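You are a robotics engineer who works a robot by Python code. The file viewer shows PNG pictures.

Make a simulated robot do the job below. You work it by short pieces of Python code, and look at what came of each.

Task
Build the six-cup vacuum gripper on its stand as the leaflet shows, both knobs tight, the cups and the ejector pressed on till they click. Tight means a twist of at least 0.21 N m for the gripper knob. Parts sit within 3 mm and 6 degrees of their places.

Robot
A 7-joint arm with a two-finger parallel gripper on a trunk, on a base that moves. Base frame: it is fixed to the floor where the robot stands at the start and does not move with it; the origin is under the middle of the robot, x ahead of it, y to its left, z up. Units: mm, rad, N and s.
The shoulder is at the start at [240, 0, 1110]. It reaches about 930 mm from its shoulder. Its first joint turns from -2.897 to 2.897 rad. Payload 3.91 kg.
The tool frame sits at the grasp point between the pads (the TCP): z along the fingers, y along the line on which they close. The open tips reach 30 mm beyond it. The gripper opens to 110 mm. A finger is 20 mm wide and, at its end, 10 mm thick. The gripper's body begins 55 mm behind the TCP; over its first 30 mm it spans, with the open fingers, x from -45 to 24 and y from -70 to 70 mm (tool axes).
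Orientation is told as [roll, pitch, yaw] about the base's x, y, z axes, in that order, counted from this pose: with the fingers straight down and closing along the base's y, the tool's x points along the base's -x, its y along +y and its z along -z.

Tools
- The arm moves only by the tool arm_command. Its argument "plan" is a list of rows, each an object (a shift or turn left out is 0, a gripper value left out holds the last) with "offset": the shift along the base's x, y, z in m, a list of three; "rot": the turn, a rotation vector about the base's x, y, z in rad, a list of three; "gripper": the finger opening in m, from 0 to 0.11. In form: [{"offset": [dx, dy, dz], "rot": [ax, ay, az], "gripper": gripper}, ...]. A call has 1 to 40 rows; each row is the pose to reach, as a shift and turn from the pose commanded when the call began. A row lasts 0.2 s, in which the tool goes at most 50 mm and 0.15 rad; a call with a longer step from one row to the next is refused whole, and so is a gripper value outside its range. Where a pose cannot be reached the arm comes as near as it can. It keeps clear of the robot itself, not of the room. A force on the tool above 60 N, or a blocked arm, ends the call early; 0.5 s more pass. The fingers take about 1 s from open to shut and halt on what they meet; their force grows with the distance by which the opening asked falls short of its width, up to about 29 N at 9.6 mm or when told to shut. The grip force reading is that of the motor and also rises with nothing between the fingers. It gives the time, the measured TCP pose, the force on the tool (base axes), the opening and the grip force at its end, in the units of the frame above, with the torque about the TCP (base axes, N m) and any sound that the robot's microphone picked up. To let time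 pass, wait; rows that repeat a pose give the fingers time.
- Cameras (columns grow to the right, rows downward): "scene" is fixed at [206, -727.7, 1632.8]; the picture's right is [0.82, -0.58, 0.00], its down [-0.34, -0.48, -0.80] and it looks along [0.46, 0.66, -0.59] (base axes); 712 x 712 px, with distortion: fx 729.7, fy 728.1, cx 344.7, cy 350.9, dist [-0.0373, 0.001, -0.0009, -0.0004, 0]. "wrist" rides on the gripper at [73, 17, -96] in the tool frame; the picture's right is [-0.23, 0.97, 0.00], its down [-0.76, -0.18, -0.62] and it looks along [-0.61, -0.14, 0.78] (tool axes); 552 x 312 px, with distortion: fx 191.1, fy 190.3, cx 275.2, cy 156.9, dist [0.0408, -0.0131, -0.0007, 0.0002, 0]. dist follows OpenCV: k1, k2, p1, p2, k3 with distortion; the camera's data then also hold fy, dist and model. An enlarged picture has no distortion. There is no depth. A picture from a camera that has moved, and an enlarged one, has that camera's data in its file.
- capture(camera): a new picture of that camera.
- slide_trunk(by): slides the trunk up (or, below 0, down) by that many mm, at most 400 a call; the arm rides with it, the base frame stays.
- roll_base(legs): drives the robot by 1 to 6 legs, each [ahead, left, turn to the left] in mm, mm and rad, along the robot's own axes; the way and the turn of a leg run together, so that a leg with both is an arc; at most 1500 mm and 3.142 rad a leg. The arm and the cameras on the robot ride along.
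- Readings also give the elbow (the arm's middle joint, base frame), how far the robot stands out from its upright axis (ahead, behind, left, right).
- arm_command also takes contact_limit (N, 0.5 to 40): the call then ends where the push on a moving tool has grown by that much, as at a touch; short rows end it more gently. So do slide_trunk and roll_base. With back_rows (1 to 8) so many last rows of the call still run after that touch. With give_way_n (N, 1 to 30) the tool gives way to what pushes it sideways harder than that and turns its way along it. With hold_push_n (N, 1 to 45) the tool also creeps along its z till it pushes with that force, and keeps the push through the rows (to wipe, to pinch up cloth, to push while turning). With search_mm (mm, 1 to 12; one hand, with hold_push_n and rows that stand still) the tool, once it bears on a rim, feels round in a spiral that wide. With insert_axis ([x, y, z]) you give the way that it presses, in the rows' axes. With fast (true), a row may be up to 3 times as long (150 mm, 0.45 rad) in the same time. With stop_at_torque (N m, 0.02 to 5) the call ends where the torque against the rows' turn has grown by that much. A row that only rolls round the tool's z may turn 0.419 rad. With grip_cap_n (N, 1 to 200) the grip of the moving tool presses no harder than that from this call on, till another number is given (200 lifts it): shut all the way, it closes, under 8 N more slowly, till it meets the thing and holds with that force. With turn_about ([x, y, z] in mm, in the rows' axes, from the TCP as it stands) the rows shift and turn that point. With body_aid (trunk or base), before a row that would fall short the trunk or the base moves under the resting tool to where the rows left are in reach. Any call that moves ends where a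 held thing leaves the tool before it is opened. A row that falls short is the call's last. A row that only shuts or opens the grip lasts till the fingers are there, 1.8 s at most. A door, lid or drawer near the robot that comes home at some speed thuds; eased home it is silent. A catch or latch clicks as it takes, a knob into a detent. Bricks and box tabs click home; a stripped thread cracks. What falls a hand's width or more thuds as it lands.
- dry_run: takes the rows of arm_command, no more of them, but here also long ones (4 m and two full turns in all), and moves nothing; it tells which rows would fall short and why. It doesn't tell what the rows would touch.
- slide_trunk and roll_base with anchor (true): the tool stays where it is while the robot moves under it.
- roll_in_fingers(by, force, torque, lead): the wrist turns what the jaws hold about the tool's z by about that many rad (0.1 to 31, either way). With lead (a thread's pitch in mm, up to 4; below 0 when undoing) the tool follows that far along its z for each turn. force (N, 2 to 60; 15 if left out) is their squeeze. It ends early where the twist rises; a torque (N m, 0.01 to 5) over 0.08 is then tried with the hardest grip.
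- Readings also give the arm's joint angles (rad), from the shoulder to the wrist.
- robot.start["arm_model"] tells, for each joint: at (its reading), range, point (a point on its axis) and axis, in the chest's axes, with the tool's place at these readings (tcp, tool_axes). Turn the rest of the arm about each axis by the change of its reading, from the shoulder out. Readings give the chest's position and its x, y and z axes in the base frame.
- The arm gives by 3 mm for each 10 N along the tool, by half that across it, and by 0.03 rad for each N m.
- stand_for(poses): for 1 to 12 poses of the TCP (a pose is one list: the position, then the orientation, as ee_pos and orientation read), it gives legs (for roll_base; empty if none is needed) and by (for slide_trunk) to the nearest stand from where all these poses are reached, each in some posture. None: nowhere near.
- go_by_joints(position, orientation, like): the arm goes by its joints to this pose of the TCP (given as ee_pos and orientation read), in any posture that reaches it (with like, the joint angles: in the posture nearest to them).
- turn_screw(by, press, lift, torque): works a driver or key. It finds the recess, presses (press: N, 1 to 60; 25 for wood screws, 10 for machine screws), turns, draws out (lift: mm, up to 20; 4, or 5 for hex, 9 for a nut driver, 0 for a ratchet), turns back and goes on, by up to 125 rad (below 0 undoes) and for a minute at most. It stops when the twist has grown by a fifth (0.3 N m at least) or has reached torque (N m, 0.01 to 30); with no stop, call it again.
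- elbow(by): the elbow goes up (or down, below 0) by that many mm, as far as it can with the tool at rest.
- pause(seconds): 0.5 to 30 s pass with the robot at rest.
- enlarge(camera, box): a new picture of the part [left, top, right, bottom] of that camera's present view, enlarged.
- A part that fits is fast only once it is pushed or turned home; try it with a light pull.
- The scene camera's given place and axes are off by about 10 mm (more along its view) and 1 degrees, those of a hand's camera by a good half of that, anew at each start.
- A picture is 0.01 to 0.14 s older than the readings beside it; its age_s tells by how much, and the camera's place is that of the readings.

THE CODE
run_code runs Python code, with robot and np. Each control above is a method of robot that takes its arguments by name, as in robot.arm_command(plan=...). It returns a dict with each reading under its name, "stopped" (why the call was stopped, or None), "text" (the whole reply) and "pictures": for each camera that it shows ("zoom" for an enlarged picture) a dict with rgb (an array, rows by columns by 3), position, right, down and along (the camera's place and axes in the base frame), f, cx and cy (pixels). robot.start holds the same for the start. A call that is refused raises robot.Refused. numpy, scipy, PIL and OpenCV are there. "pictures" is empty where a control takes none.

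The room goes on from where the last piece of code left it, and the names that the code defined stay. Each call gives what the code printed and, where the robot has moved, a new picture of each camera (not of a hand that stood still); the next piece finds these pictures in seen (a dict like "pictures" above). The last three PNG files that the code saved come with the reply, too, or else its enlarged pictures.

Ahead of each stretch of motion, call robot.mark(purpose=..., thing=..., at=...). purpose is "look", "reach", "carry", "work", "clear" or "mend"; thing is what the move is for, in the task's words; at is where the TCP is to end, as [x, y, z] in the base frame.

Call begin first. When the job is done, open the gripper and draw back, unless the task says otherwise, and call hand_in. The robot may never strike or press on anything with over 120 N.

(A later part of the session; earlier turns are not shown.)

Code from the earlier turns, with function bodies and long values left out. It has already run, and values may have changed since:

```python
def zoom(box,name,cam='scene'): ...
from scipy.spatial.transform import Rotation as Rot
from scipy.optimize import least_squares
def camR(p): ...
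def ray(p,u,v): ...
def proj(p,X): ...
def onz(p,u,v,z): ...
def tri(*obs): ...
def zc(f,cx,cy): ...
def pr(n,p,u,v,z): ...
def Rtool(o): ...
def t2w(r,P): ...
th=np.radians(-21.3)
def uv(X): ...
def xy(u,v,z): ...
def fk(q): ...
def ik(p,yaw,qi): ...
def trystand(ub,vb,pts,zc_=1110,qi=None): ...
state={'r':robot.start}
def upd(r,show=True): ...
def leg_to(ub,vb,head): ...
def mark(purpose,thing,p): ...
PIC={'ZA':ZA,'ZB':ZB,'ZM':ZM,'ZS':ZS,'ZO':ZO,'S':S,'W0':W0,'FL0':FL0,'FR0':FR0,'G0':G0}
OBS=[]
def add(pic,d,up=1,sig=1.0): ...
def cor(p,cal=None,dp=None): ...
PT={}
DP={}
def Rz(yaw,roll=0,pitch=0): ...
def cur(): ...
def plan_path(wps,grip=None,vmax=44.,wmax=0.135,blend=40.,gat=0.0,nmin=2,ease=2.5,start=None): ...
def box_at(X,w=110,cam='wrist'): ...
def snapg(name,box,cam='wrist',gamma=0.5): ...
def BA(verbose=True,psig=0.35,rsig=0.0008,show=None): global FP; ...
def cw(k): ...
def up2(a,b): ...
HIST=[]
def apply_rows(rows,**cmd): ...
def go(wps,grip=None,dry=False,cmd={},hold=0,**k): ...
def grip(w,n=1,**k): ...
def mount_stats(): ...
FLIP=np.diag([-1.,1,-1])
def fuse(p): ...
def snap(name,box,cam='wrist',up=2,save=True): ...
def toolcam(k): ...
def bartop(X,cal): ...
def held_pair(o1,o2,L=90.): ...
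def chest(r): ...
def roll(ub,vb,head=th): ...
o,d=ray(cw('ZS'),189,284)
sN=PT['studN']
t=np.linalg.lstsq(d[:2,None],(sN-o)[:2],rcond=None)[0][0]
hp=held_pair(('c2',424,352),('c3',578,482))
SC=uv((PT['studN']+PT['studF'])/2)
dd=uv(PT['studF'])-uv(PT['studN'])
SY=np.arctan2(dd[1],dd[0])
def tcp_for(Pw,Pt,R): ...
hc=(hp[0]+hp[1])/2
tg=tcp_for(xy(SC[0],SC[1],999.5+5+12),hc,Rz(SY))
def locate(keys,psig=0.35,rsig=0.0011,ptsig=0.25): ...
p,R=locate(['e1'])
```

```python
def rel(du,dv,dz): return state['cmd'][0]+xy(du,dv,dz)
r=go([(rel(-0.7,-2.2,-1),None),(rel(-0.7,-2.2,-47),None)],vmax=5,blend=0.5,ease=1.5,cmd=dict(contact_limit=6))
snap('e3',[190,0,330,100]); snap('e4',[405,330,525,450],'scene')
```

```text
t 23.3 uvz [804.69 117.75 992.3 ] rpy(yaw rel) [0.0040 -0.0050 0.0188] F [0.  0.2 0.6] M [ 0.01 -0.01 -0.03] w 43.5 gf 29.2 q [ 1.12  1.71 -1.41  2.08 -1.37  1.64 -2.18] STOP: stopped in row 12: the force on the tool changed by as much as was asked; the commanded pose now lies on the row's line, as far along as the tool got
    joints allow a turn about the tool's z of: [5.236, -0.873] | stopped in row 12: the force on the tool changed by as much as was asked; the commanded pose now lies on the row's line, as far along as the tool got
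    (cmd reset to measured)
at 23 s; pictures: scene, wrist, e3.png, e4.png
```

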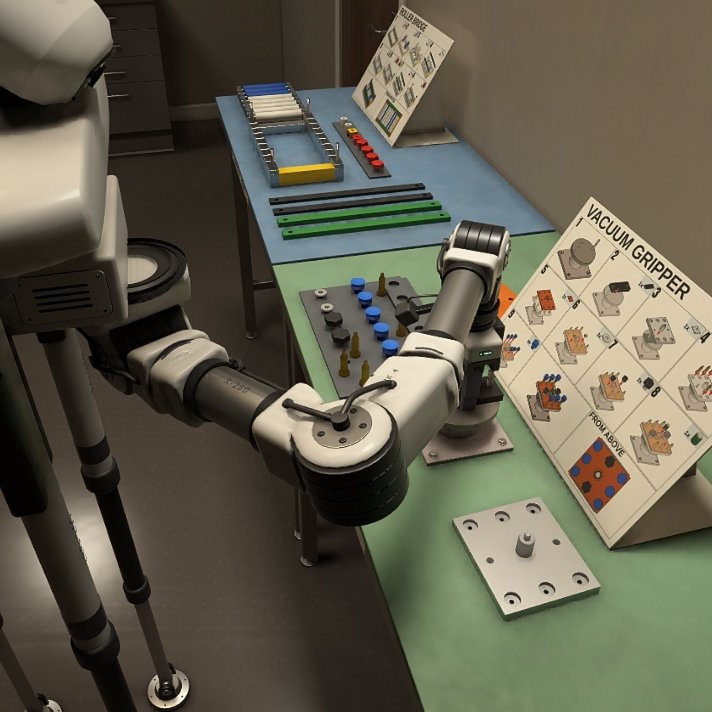

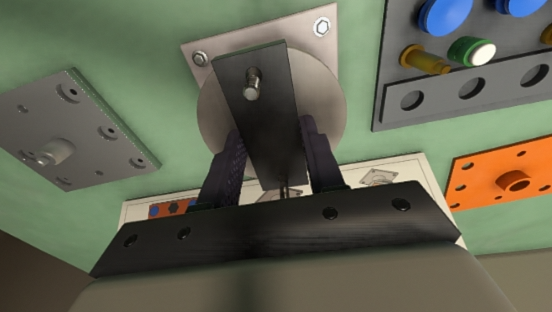

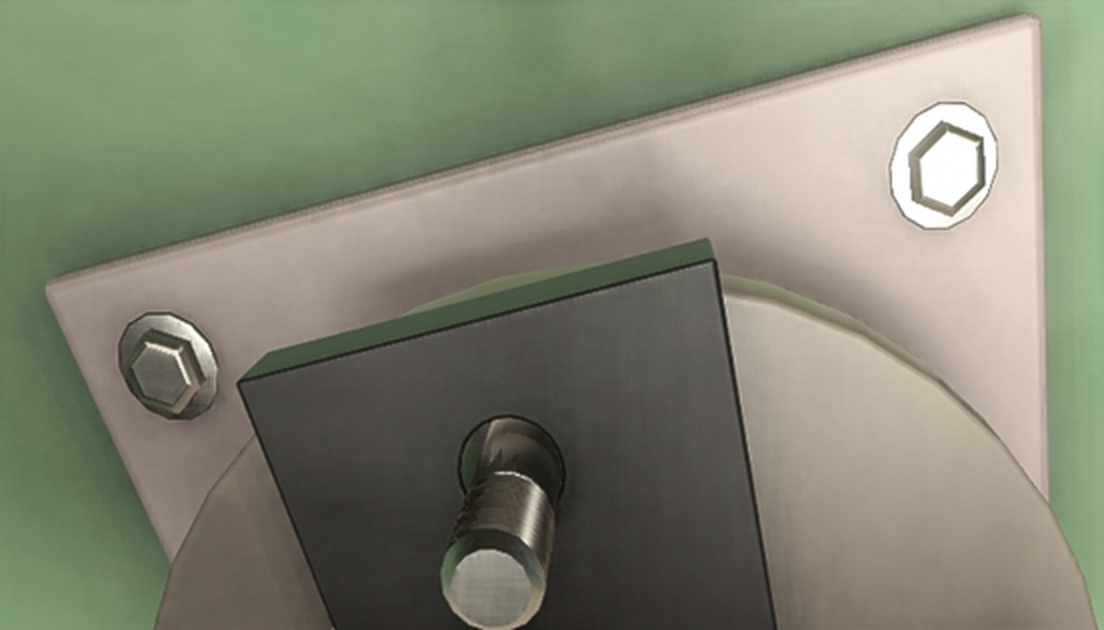

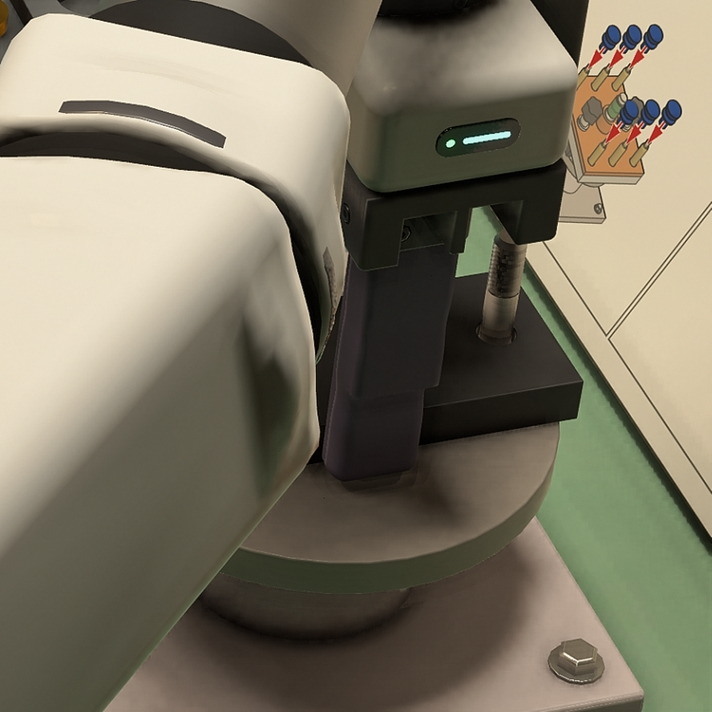

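```python
def apply_rows(rows,**cmd):
    p0,R0=state['cmd']; r=upd(robot.arm_command(plan=rows,**cmd)); l=rows[-1]
    pm,Rm=cur(); import re
    off=lambda row:p0+1000*np.array(row.get('offset',[0,0,0])); rot=lambda row:Rot.from_rotvec(row.get('rot',[0,0,0]))*R0
    if 'hold_push_n' in cmd or 'give_way_n' in cmd:
        state['cmd']=(pm,Rm); print('    (cmd reset to measured)')
    elif r['stopped'] is None:
        pc,Rc=off(l),rot(l); e=pm-pc; er=(Rm*Rc.inv()).as_rotvec()
        print('    meas-cmd uvz',uv(e),'mrad',uv(er)*1000)
        moved=any('offset' in x for x in rows)
        if moved and np.linalg.norm(np.array(r['force']))<7 and np.linalg.norm(e)<4 and state.get('filt',True):
            pc=pc+0.35*e; Rc=Rot.from_rotvec(0.35*er)*Rc
        state['cmd']=(pc,Rc)
    else:
        m=re.search(r'row (\d+)',r['stopped']); 
        if m and "row's line" in r['stopped']:
            i=int(m.group(1))-1; b=off(rows[i]); a=off(rows[i-1]) if i>0 else p0; d=b-a
            pc=a+d*((pm-a)@d)/(d@d) if d@d>1e-6 else b
            state['cmd']=(pc,rot(rows[i])); print('    cmd on line; meas-cmd',uv(pm-pc))
        else: state['cmd']=(pm,Rm); print('    (cmd reset to measured)')
    HIST.append((r['time_s'],state['cmd'],r)); return r
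def upd(r,show=True):
    state['r']=r
    if show:
        p=np.array(r['ee_pos']); o=np.array(r['orientation'])
        print('t %.1f'%r['time_s'],'uvz',uv(p),'rpy[%.3f %.3f %.3f]'%(o[0],o[1],o[2]-th),'F',uv(r['force']),'M',uv(r['moment']),'w',r['grip_width'],'gf',r['gripper_force'],'q',np.array(r['joint angles']))
        known=('time_s','ee_pos','orientation','force','moment','grip_width','gripper_force','joint angles','elbow','trunk travel','robot x','stands out','chest ','joints allow')
        ex=[l for l in r['text'].split('\n') if l.strip() and not l.startswith(known)]
        if ex: print('   ',' | '.join(ex))
    return r
add('e3',dict(boltFR=(161,373),boltFL=(950,170),studN=(490,586)),2)
mark('clear','black spacer bar',rel(0,0,28))
r=grip(53)
mark('reach','manifold plate',xy(804.4,-118.2,945))
r=go([(rel(0,0,32),None),(xy(804.4,-118.2,1024),Rz(0.073)),(xy(804.4,-118.2,985),Rz(0.073))],grip=40,gat=0.4,blend=[15,30])
snap('f1',[170,0,370,190]); snap('f2',[330,0,552,130])
```

```text
t 24.1 uvz [804.69 117.75 992.3 ] rpy[0.004 -0.005 0.019] F [0.21 0.3  0.4 ] M [-0.03  0.01  0.  ] w 53.2 gf 0.0 q [ 1.12  1.71 -1.41  2.08 -1.37  1.64 -2.18]
    mean force: [0.03, 0.16, 0.16]
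    meas-cmd uvz [0. 0. 0.] mrad [0. 0. 0.]
t 26.5 uvz [ 804.81 -119.3   983.8 ] rpy[-0.001 0.000 0.068] F [-0.15  0.37  0.1 ] M [-0.04  0.04 -0.05] w 40.2 gf 0.1 q [ 1.48  1.62 -1.41  1.82 -1.48  1.72 -2.85]
    meas-cmd uvz [ 0.41 -1.1  -1.2 ] mrad [-1.   -0.07 -5.24]
at 27 s; pictures: scene, wrist, f1.png, f2.png
```

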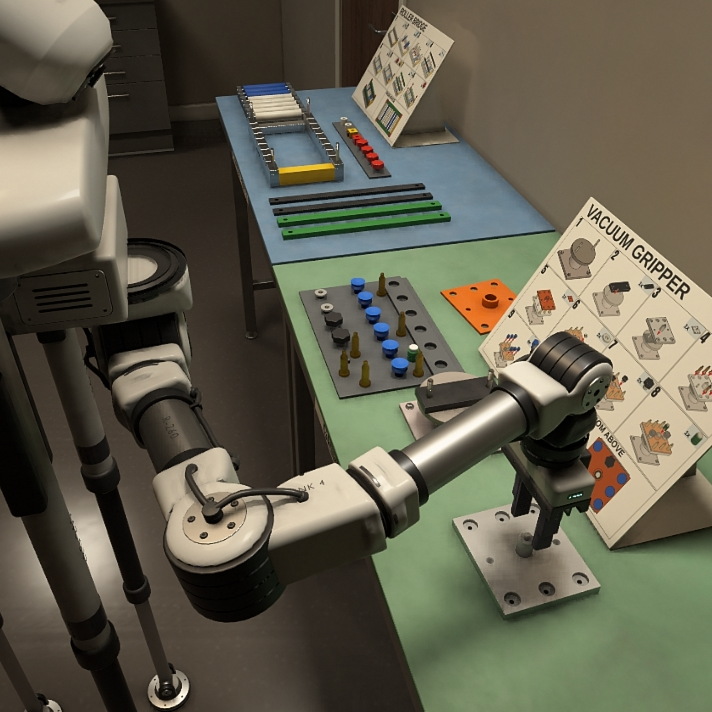

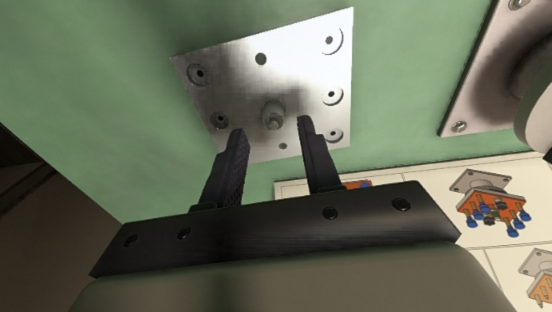

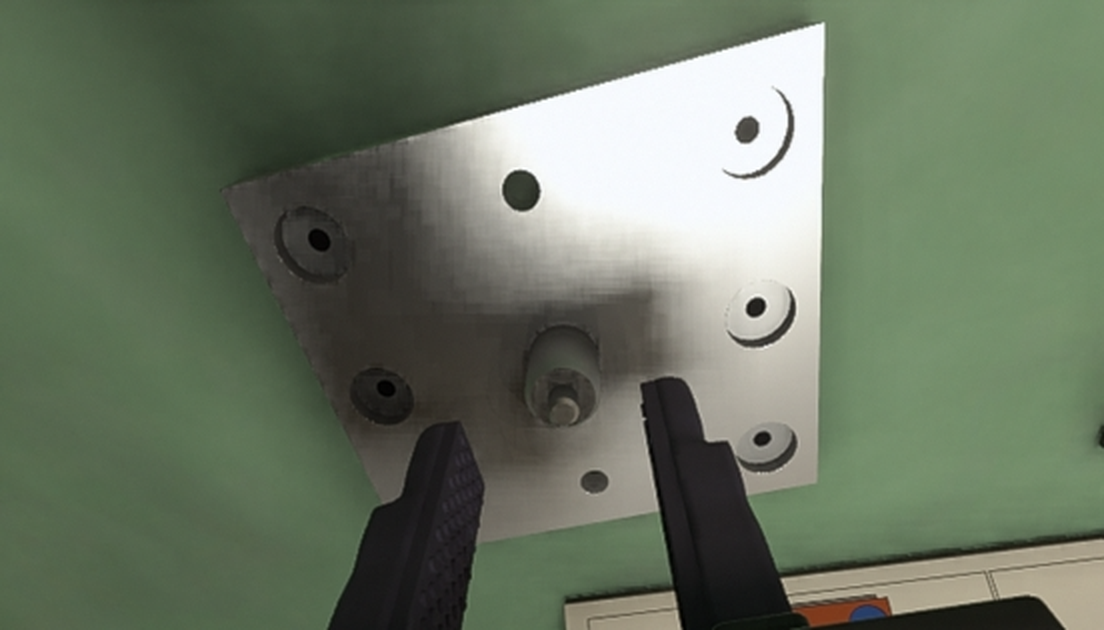

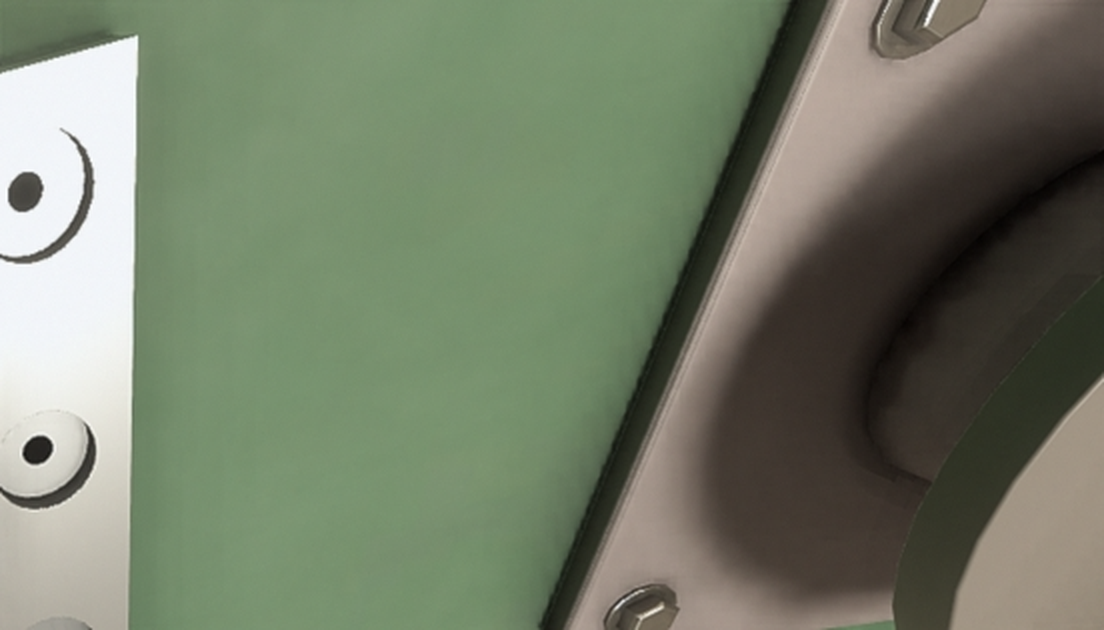

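```python
add('f1',dict(mhN=(521,190),mhF=(594,482),mFR=(222,188),mFL=(824,22),mBL=(817,483),mL1=(746.5,129.5),mL2=(755.5,307.5),mL3=(762,439),mR1=(318.5,240),mR2=(385.5,388),mtip=(562,412)),2)
BA(False,psig=0.35,rsig=0.0011,show=['mhN','mhF','mtip','studN','studF','mL1','mL2','mL3','mR1','mR2','mR3'])
p,R=locate(['f1'])
mc=(PT['mhN']+PT['mhF'])/2; print(uv(mc))
dlt=uv(mc)-uv(p)
mark('reach','manifold plate',xy(*uv(mc)[:2],945))
r=go([(rel(dlt[0],dlt[1],-14),Rz(0.075)),(rel(dlt[0],dlt[1],945-p[2]),Rz(0.075))],vmax=12,blend=5,ease=1.5,cmd=dict(contact_limit=6))
if r['stopped'] is None: r=grip(0)
snap('f3',[150,0,400,190])
```

```text
cost 35.2 wrist [ 1.61 -1.17 -7.6 ] [-0.15  0.47 -0.13] sd [0.2  0.31 0.64] [0.07 0.05 0.06] FP [ 9.62  1.02 29.73]
scene [ 5.17  0.79 -0.58] [-0.71 -0.31 -0.73] sd [1.52 1.76 1.38]
mL1 [755.46 -65.32 905.11] [0.47 0.42 0.8 ]
mL2 [799.94 -62.1  905.08] [0.49 0.42 0.81]
mL3 [844.16 -58.85 905.4 ] [0.53 0.42 0.82]
mR1 [ 763.59 -177.16  905.16] [0.49 0.48 0.8 ]
mR2 [ 807.96 -173.79  905.31] [0.51 0.47 0.81]
mR3 [ 852.4  -170.49  905.29] [0.55 0.48 0.85]
mhF [ 848.73 -114.83  911.36] [0.47 0.44 0.76]
mhN [ 758.96 -121.26  911.06] [0.47 0.44 0.79]
mtip [ 803.89 -117.85  942.66] [0.48 0.45 0.78]
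studF [847.26 119.39 999.47] [0.4  0.42 0.72]
studN [757.27 117.63 999.71] [0.36 0.35 0.71]
located [ 804.4  -118.99  983.23] mrad [-1.2   0.64 68.25] d [ 0.15 -0.03  0.06] cost 3.1
[ 803.84 -118.04  911.21]
t 28.5 uvz [ 802.91 -118.54  945.  ] rpy[-0.001 0.001 0.076] F [-0.59  0.41 -0.2 ] M [-0.02  0.03  0.  ] w 40.2 gf 0.0 q [ 1.49  1.58 -1.47  1.84 -1.54  1.67 -2.85]
    meas-cmd uvz [-1.09 -0.9  -1.35] mrad [-1.07  0.92  0.76]
t 29.5 uvz [ 802.83 -118.35  945.  ] rpy[-0.001 0.001 0.076] F [ 0.04  0.45 -0.7 ] M [ 0.02 -0.02 -0.02] w 19.4 gf 29.3 q [ 1.49  1.58 -1.47  1.84 -1.54  1.67 -2.85]
    mean force: [0.09, 0.28, 0.16]
    meas-cmd uvz [-0.78 -0.4  -0.87] mrad [-0.7   0.6   0.49]
at 30 s; pictures: scene, wrist, f3.png
```

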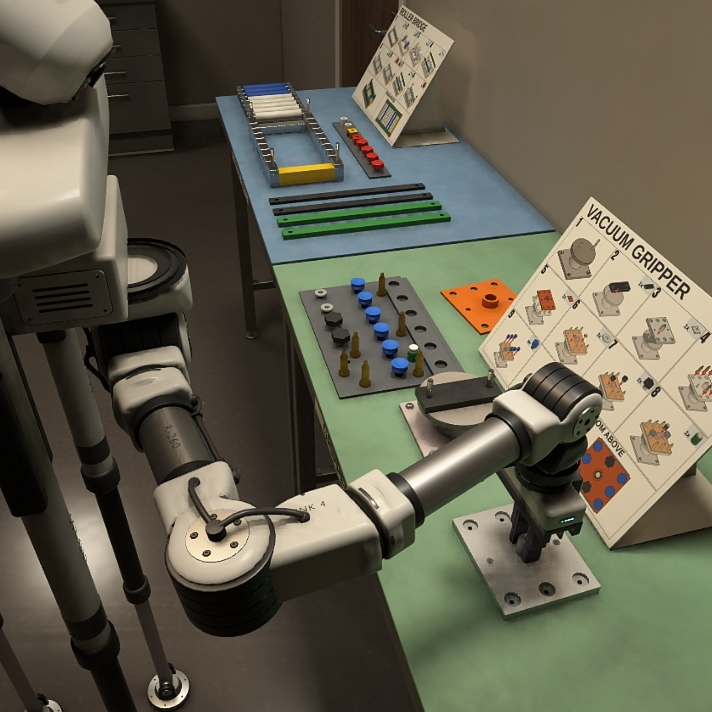

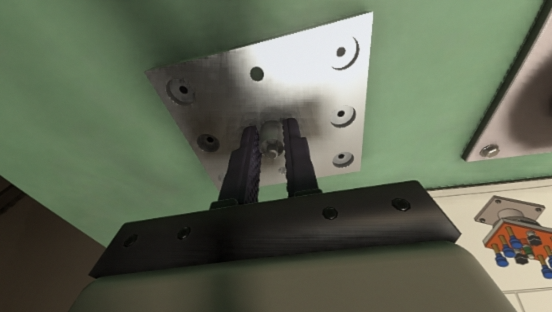

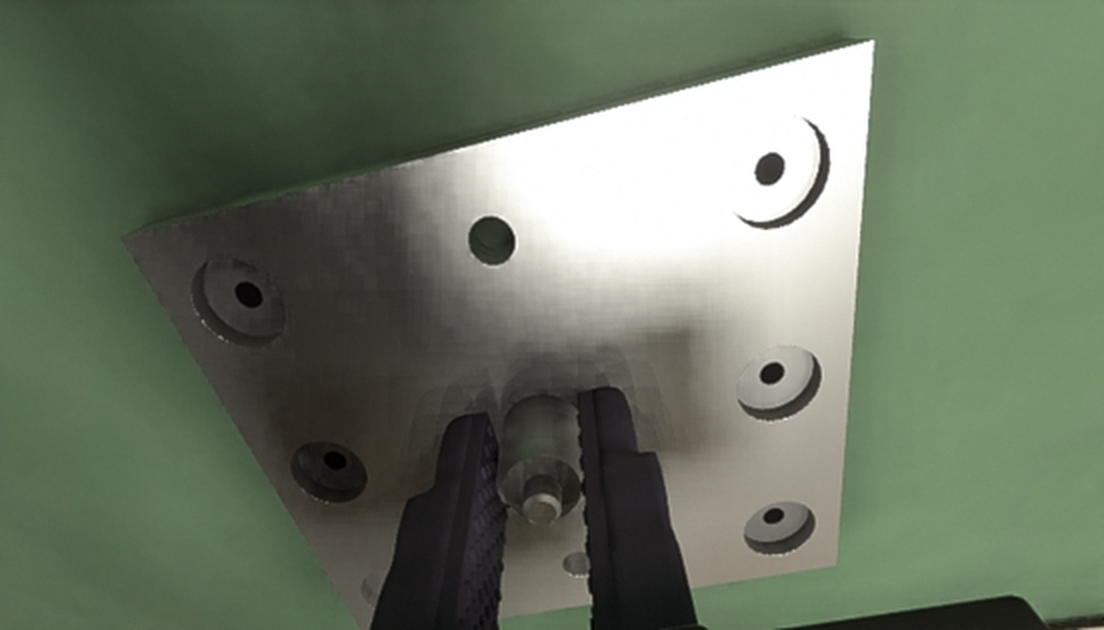

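```python
ex=(PT['mhF']-PT['mhN']); ex[2]=0; ex/=np.linalg.norm(ex); ey=np.cross([0,0,1],ex)
for n in ['mhN','mhF','mL1','mL2','mL3','mR1','mR2','mR3','mFL','mFR','mBL','mBR','mtip']: d=PT[n]-mc; print(n,np.array([d@ex,d@ey,d[2]]))
SC=uv((PT['studN']+PT['studF'])/2); dd=uv(PT['studF'])-uv(PT['studN']); SY=np.arctan2(dd[1],dd[0])
mark('carry','manifold plate',xy(SC[0]-0.8,SC[1],1018))
r=go([(rel(0,0,122),None),(xy(SC[0]-0.8,SC[1],1067),Rz(SY+0.003)),(xy(SC[0]-0.8,SC[1],1052),Rz(SY+0.003))],vmax=36,blend=[50,14])
snap('g1',[150,0,400,190]); snap('g2',[210,45,310,105]); snap('g3',[390,0,552,130])
```

```text
mhN [-45.     0.    -0.15]
mhF [45.    0.    0.15]
mL1 [-44.49  56.05  -6.1 ]
mL2 [ 0.11 56.08 -6.14]
mL3 [44.44 56.16 -5.81]
mR1 [-44.38 -56.09  -6.05]
mR2 [  0.12 -55.89  -5.9 ]
mR3 [ 44.69 -55.78  -5.92]
mFL [-61.69  72.09  -0.52]
mFR [-61.61 -71.8   -0.44]
mBL [61.98 72.08 -0.32]
mBR [ 61.99 -71.61  -0.35]
mtip [ 0.06  0.19 31.45]
t 32.5 uvz [ 802.19  118.38 1052.  ] rpy[-0.002 0.002 0.026] F [-0.07  0.19 -5.2 ] M [-0.01 -0.   -0.01] w 19.4 gf 29.0 q [ 1.13  1.84 -1.33  2.04 -1.22  1.66 -2.21]
    meas-cmd uvz [ 0.73 -0.13  0.  ] mrad [-2.05  1.95  3.25]
at 33 s; pictures: scene, wrist, g1.png, g2.png, g3.png
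```

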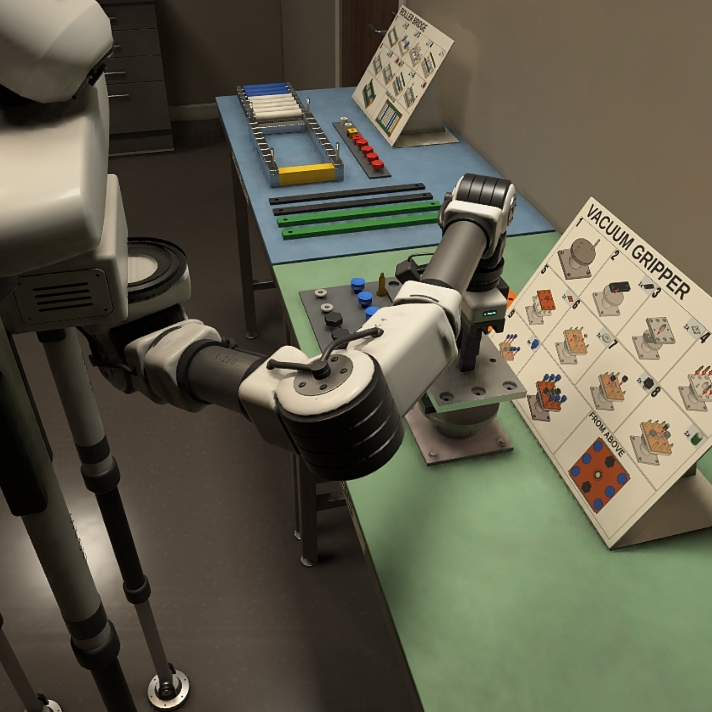

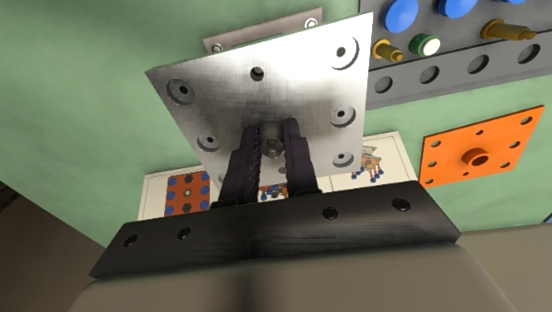

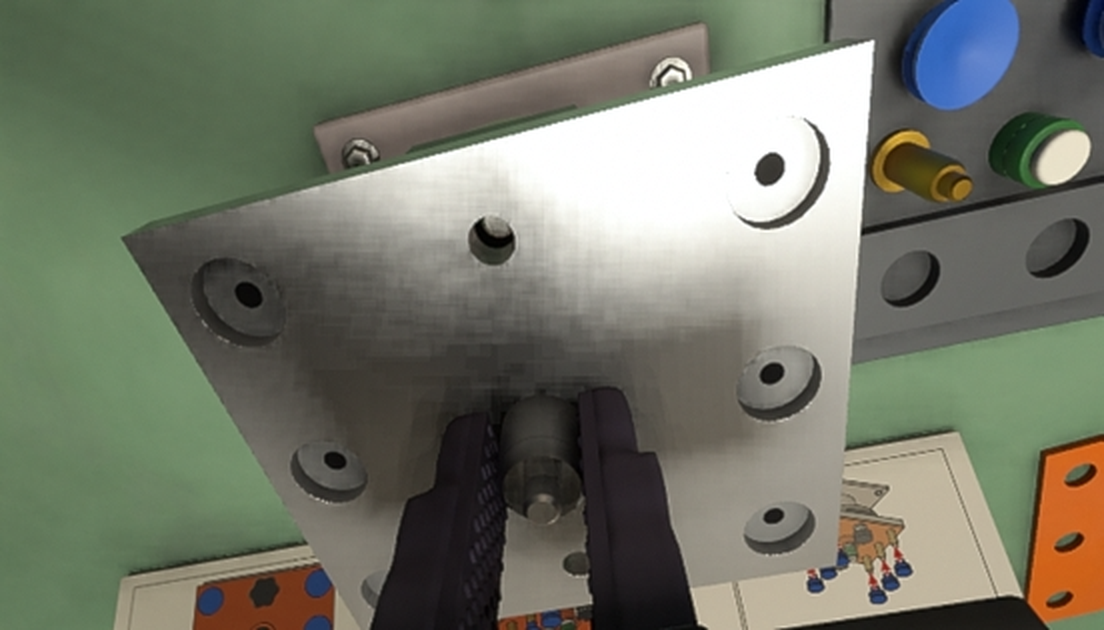

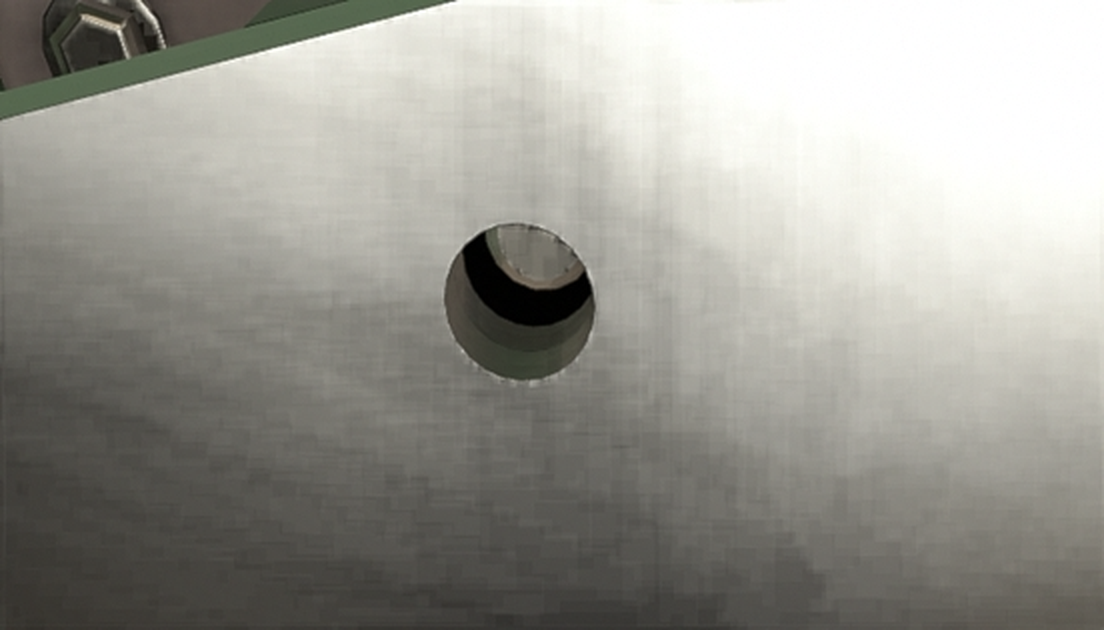

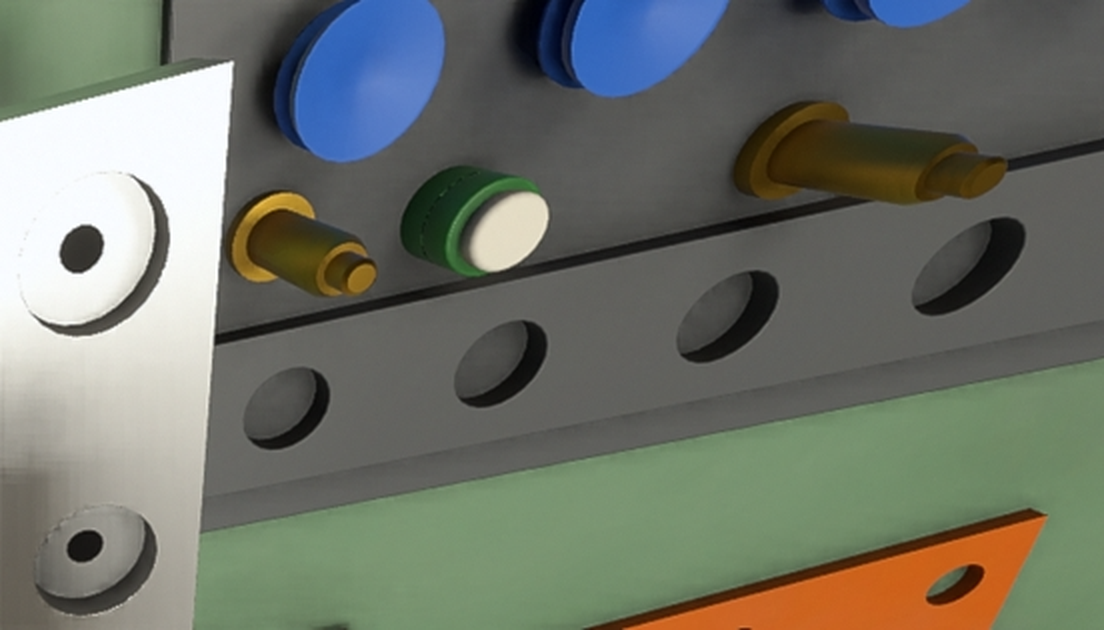

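```python
MAN=dict(mhN=(-45,0,0),mhF=(45,0,0),mL1=(-44.5,56,-6),mL2=(0,56,-6),mL3=(44.5,56,-6),mR1=(-44.5,-56,-6),mR2=(0,-56,-6),mR3=(44.5,-56,-6),mFL=(-61.9,72,0),mFR=(-61.9,-72,0),mBL=(61.9,72,0),mBR=(61.9,-72,0),mtip=(0,0,31.5))
def pnp(model,obs,camf,p0,R0,level=None):
    """obs: list of (pic,name,u2,v2) in 2x pixels (wrist) ; returns object pose in camf's frame"""
    def f(x):
        R=Rot.from_rotvec(x[3:])*R0; out=[]
        for k,n,a,b in obs:
            q=up2(a,b) if PIC[k]['cam']=='wrist' else (a,b)
            out.append(proj(camf(k),x[:3]+R.apply(model[n]))[0]-q)
        if level: out.append(x[3:5]/level)
        return np.concatenate(out)
    s=least_squares(f,np.r_[p0,0,0,0],x_scale=[1,1,1,.01,.01,.01]); print('pnp rms %.2f'%np.sqrt((s.fun**2).mean()))
    return s.x[:3],Rot.from_rotvec(s.x[3:])*R0
RF=Rot.from_matrix(FLIP)
ob=[('g1',n,*q) for n,q in dict(mhN=(492,240),mL1=(769,168.5),mL2=(772,373),mL3=(773,516),mR1=(248.5,294.5),mR2=(335,460.5),mFL=(874,41),mFR=(122,238),mtip=(541,509)).items()]+[('g2','mhN',519.5,301.5)]
po,Ro=pnp(MAN,ob,toolcam,[0,0,34],RF); print(po,(Ro*RF).as_rotvec()*1000)
add('g1',dict(boltFL=(672,78),oR1=(1080,475),oR2=(1069,542),oR3=(1059,599)),2,1.0)
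add('g3',dict(s6=(360,276),s2=(985,175),ej=(509,232),rk6=(286,408),oFL=(1047,516),oL1=(955,584)),2,1.5)
p,R=locate(['g1','g3'])
Rt=R*RF
for n in ('mhN','mhF'): print(n,uv(p+Rt.apply(po+Ro.apply(np.array(MAN[n])-[0,0,12]))))
print(uv(PT['studN']),uv(PT['studF']))
print('stud seen',uv(onz(cw('g2'),*up2(539,235),999.7)))
```

```text
pnp rms 0.29
[-0.8   0.01 33.93] [-0.48 -7.37  1.86]
located [ 801.83  118.81 1051.56] mrad [-3.12  2.49 25.18] d [ 0.43 -0.38 -0.19] cost 11.4
mhN [ 757.62  117.65 1005.41]
mhF [ 847.59  119.75 1005.85]
[757.27 117.63 999.71] [847.26 119.39 999.47]
stud seen [757.96 117.68 999.7 ]
at 33 s; pictures: none, as the robot has not moved
```

```python
r=go([(rel(-0.2,-0.2,-36),Rz(SY+0.003)*Rot.identity())] if False else [(rel(-0.2,-0.2,-36),None)],vmax=5,ease=1.5,cmd=dict(contact_limit=7))
snap('h1',[150,0,400,190]); snap('h2',[405,330,545,470],'scene')
```

```text
t 34.5 uvz [ 802.49  118.72 1018.6 ] rpy[-0.002 0.002 0.026] F [ 0.47  0.18 -2.2 ] M [0.08 0.01 0.  ] w 19.4 gf 29.0 q [ 1.13  1.8  -1.4   2.07 -1.28  1.61 -2.2 ]
    meas-cmd uvz [0.97 0.45 2.6 ] mrad [-1.33  1.27  2.11]
at 35 s; pictures: scene, wrist, h1.png, h2.png
```

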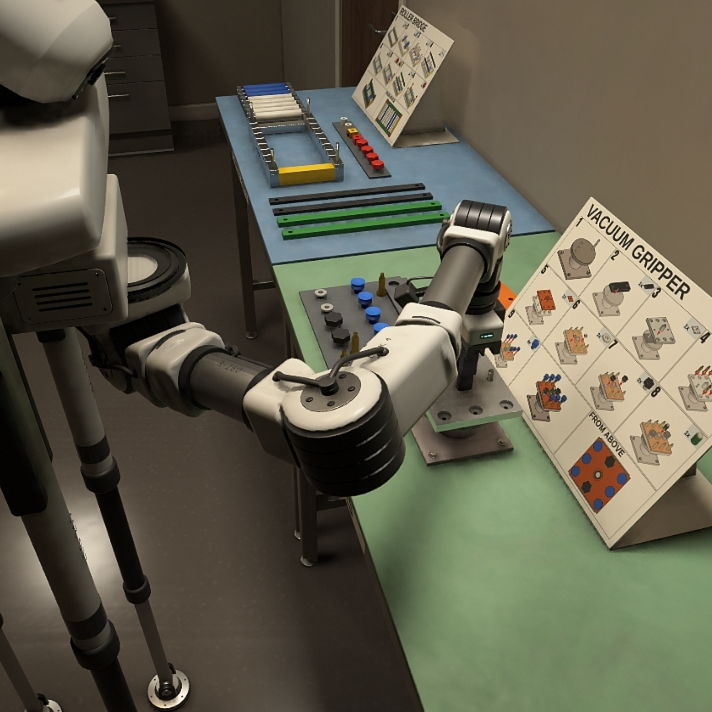

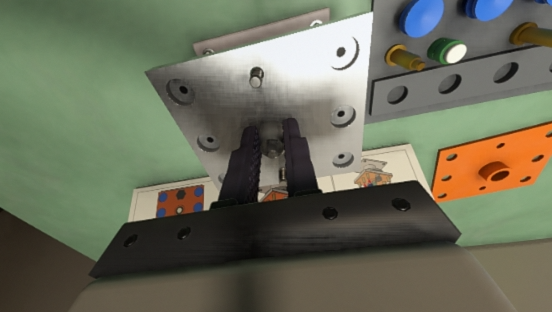

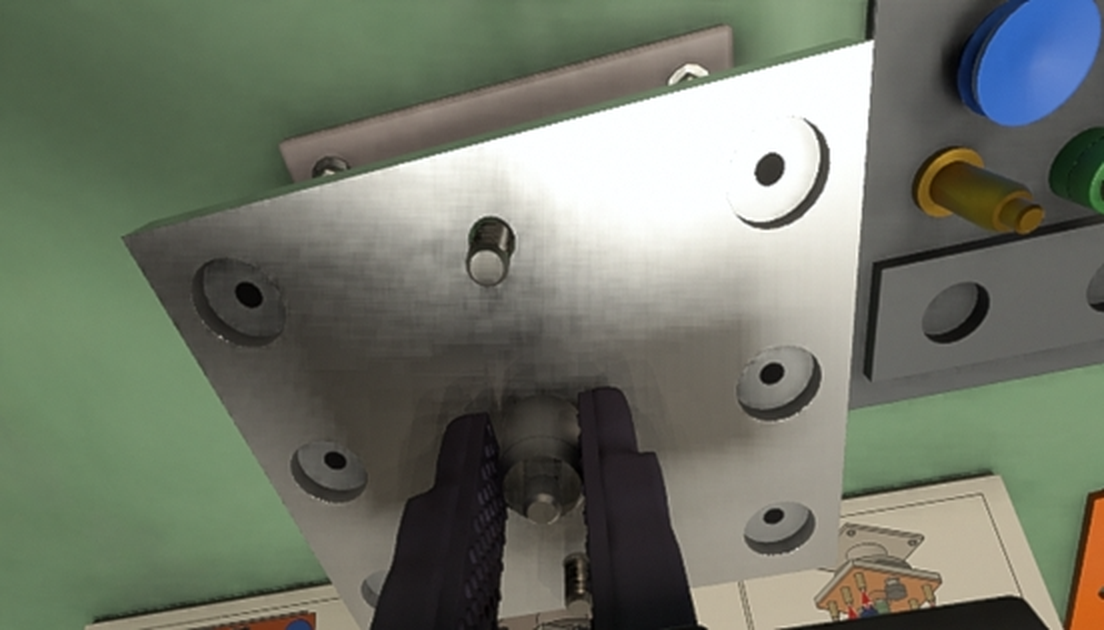

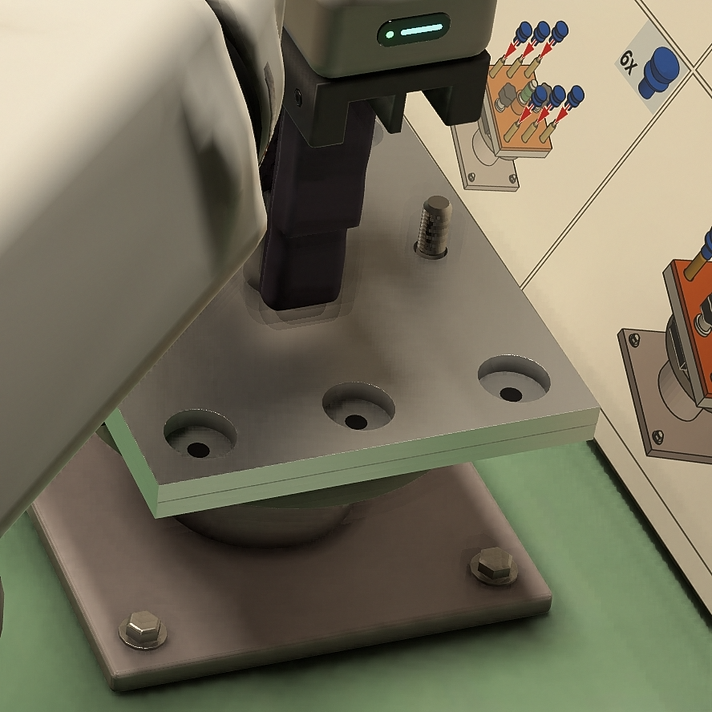

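```python
mark('clear','manifold plate',rel(0,0,36))
r=grip(30)
s=uv(PT['s6'])
mark('reach','brass stem',xy(s[0],s[1],953))
r=go([(rel(0,0,44),None),(xy(s[0],s[1],1060),Rz(0.018)),(xy(s[0],s[1],992),Rz(0.018))],blend=[10,30],vmax=36)
snap('i1',[220,70,330,135]); snap('i2',[0,0,240,190]); snap('i3',[300,0,552,150])
```

```text
t 35.3 uvz [ 802.48  119.03 1017.6 ] rpy[-0.002 0.002 0.026] F [-0.1   0.82  0.2 ] M [ 0.   -0.01 -0.01] w 29.7 gf 0.0 q [ 1.13  1.8  -1.4   2.07 -1.28  1.61 -2.2 ]
    mean force: [0.05, -0.32, -0.53]
    meas-cmd uvz [0.62 0.61 0.69] mrad [-0.87  0.82  1.37]
t 37.6 uvz [785.13 243.64 992.1 ] rpy[-0.002 0.000 0.017] F [ 0.85 -0.53 -0.5 ] M [ 0.   -0.01  0.01] w 29.7 gf 0.0 q [ 0.84  1.85 -1.48  2.1  -1.28  1.5  -1.89]
    meas-cmd uvz [-1.43  0.38  0.1 ] mrad [-2.   -0.03 -1.24]
at 38 s; pictures: scene, wrist, i1.png, i2.png, i3.png
```

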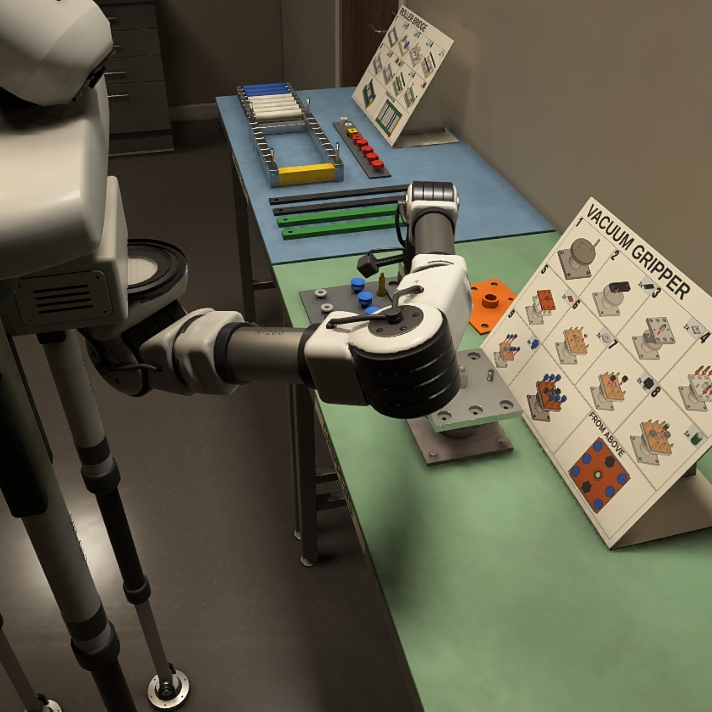

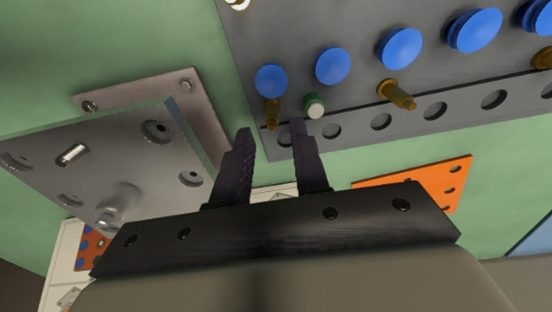

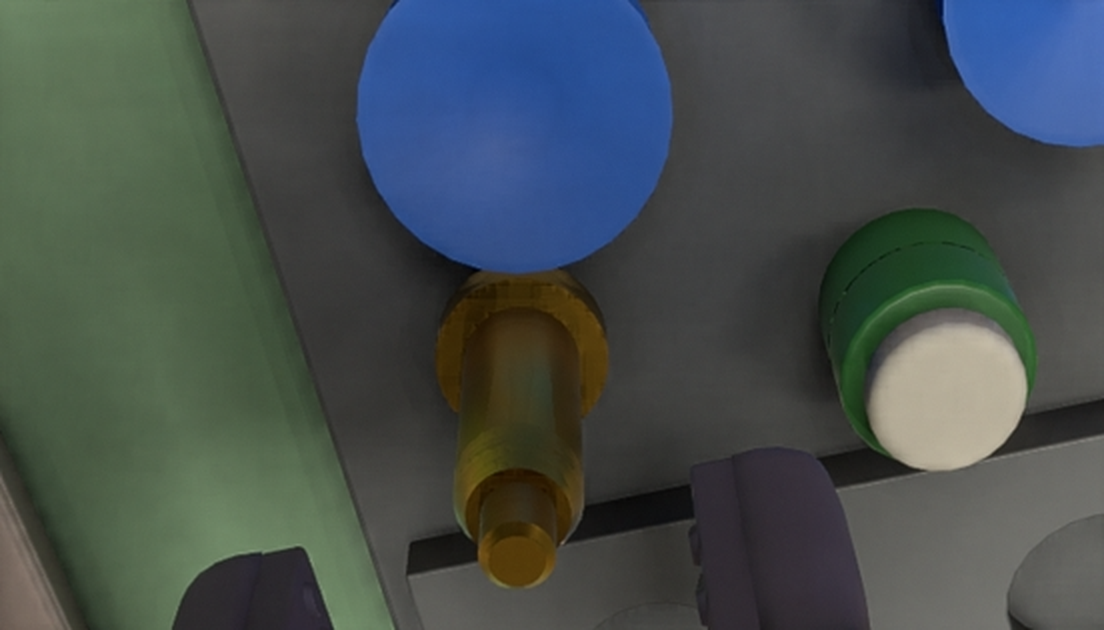

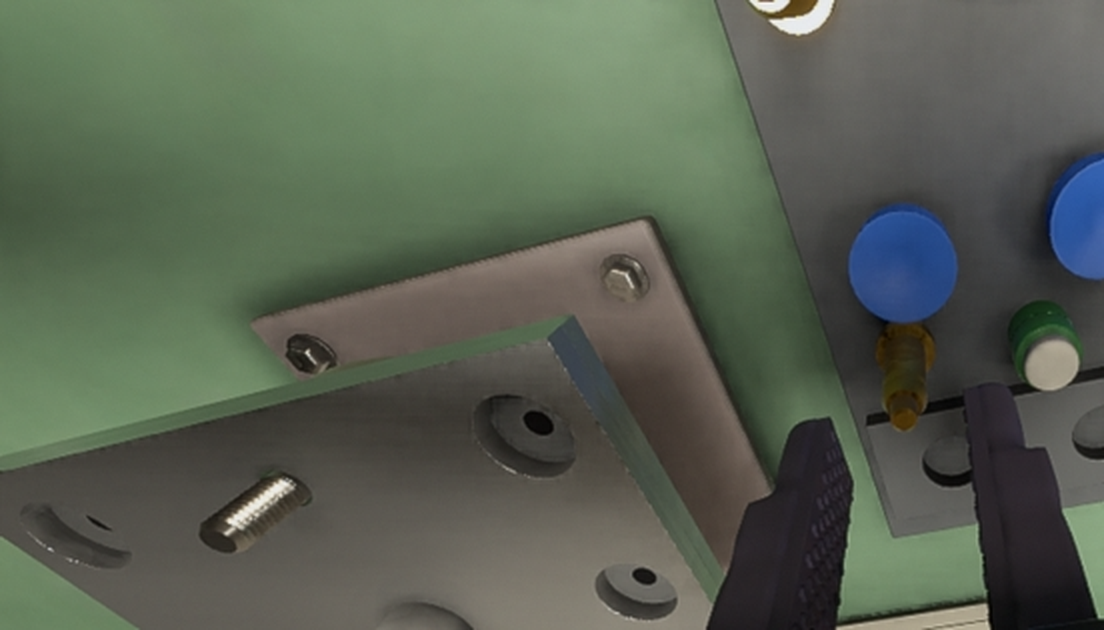

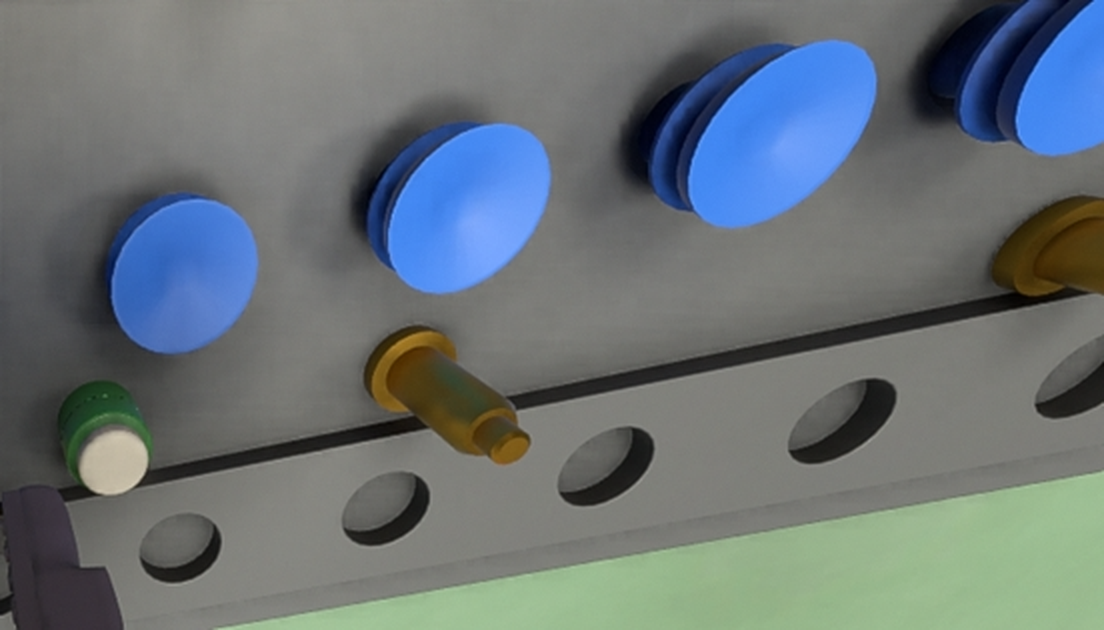

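```python
add('i1',dict(s6=(517,560),ej=(946,395)),2,2); add('i2',dict(boltFR=(306,356),boltFL=(621,280),studN=(217,540),c6=(902,268),pL1=(538,422),pL2=(644.5,576.5)),2)
add('i3',dict(c5=(185,275),c4=(469,208),c3=(782,134),s2=(511,447),rk2=(842,421)),2,1.5)
p,R=locate(['i1','i2','i3'])
st_=onz(cw('i1'),*up2(517,560),950.7); print('stem',uv(st_),'foot',uv(onz(cw('i1'),*up2(522,358),909)), 'foot dia',np.linalg.norm(onz(cw('i1'),*up2(436,358),909)-onz(cw('i1'),*up2(608,358),909)))
def descend_grip(X,ztcp,p,thing,vmax=12,R=None,w=0,**k):
    d=uv(X)-uv(p); mark('reach',thing,[X[0],X[1],ztcp])
    r=go([(rel(d[0],d[1],-8),R),(rel(d[0],d[1],ztcp-p[2]),R)],vmax=vmax,blend=4,ease=1.5,cmd=dict(contact_limit=4))
    if r is not None and r['stopped'] is None: r=grip(w,**k)
    return r
r=descend_grip(st_,953,p,'brass stem')
snap('i4',[225,110,320,165]); snap('i5',[405,330,545,470],'scene')
```

```text
located [785.61 244.25 991.45] mrad [-2.84 -0.38 15.74] d [ 0.51  0.   -0.34] cost 25.0
stem [787.31 243.15 950.7 ] foot [787.38 243.11 909.  ] foot dia 17.983527147873822
t 39.7 uvz [788.55 242.29 954.2 ] rpy[-0.002 0.002 0.017] F [ 0.09  0.04 -0.3 ] M [-0.03 -0.02 -0.03] w 29.7 gf 0.0 q [ 0.83  1.81 -1.56  2.12 -1.36  1.46 -1.88]
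    meas-cmd uvz [ 0.79 -0.    0.61] mrad [-1.33  1.98 -0.81]
t 40.5 uvz [788.52 242.39 954.2 ] rpy[-0.002 0.002 0.017] F [ 0.2  -0.24 -0.3 ] M [ 0.   -0.01  0.03] w 10.6 gf 29.1 q [ 0.83  1.81 -1.56  2.12 -1.36  1.46 -1.88]
    mean force: [-0.06, -0.07, 0.03]
    meas-cmd uvz [0.48 0.09 0.4 ] mrad [-0.87  1.29 -0.53]
at 41 s; pictures: scene, wrist, i4.png, i5.png
```

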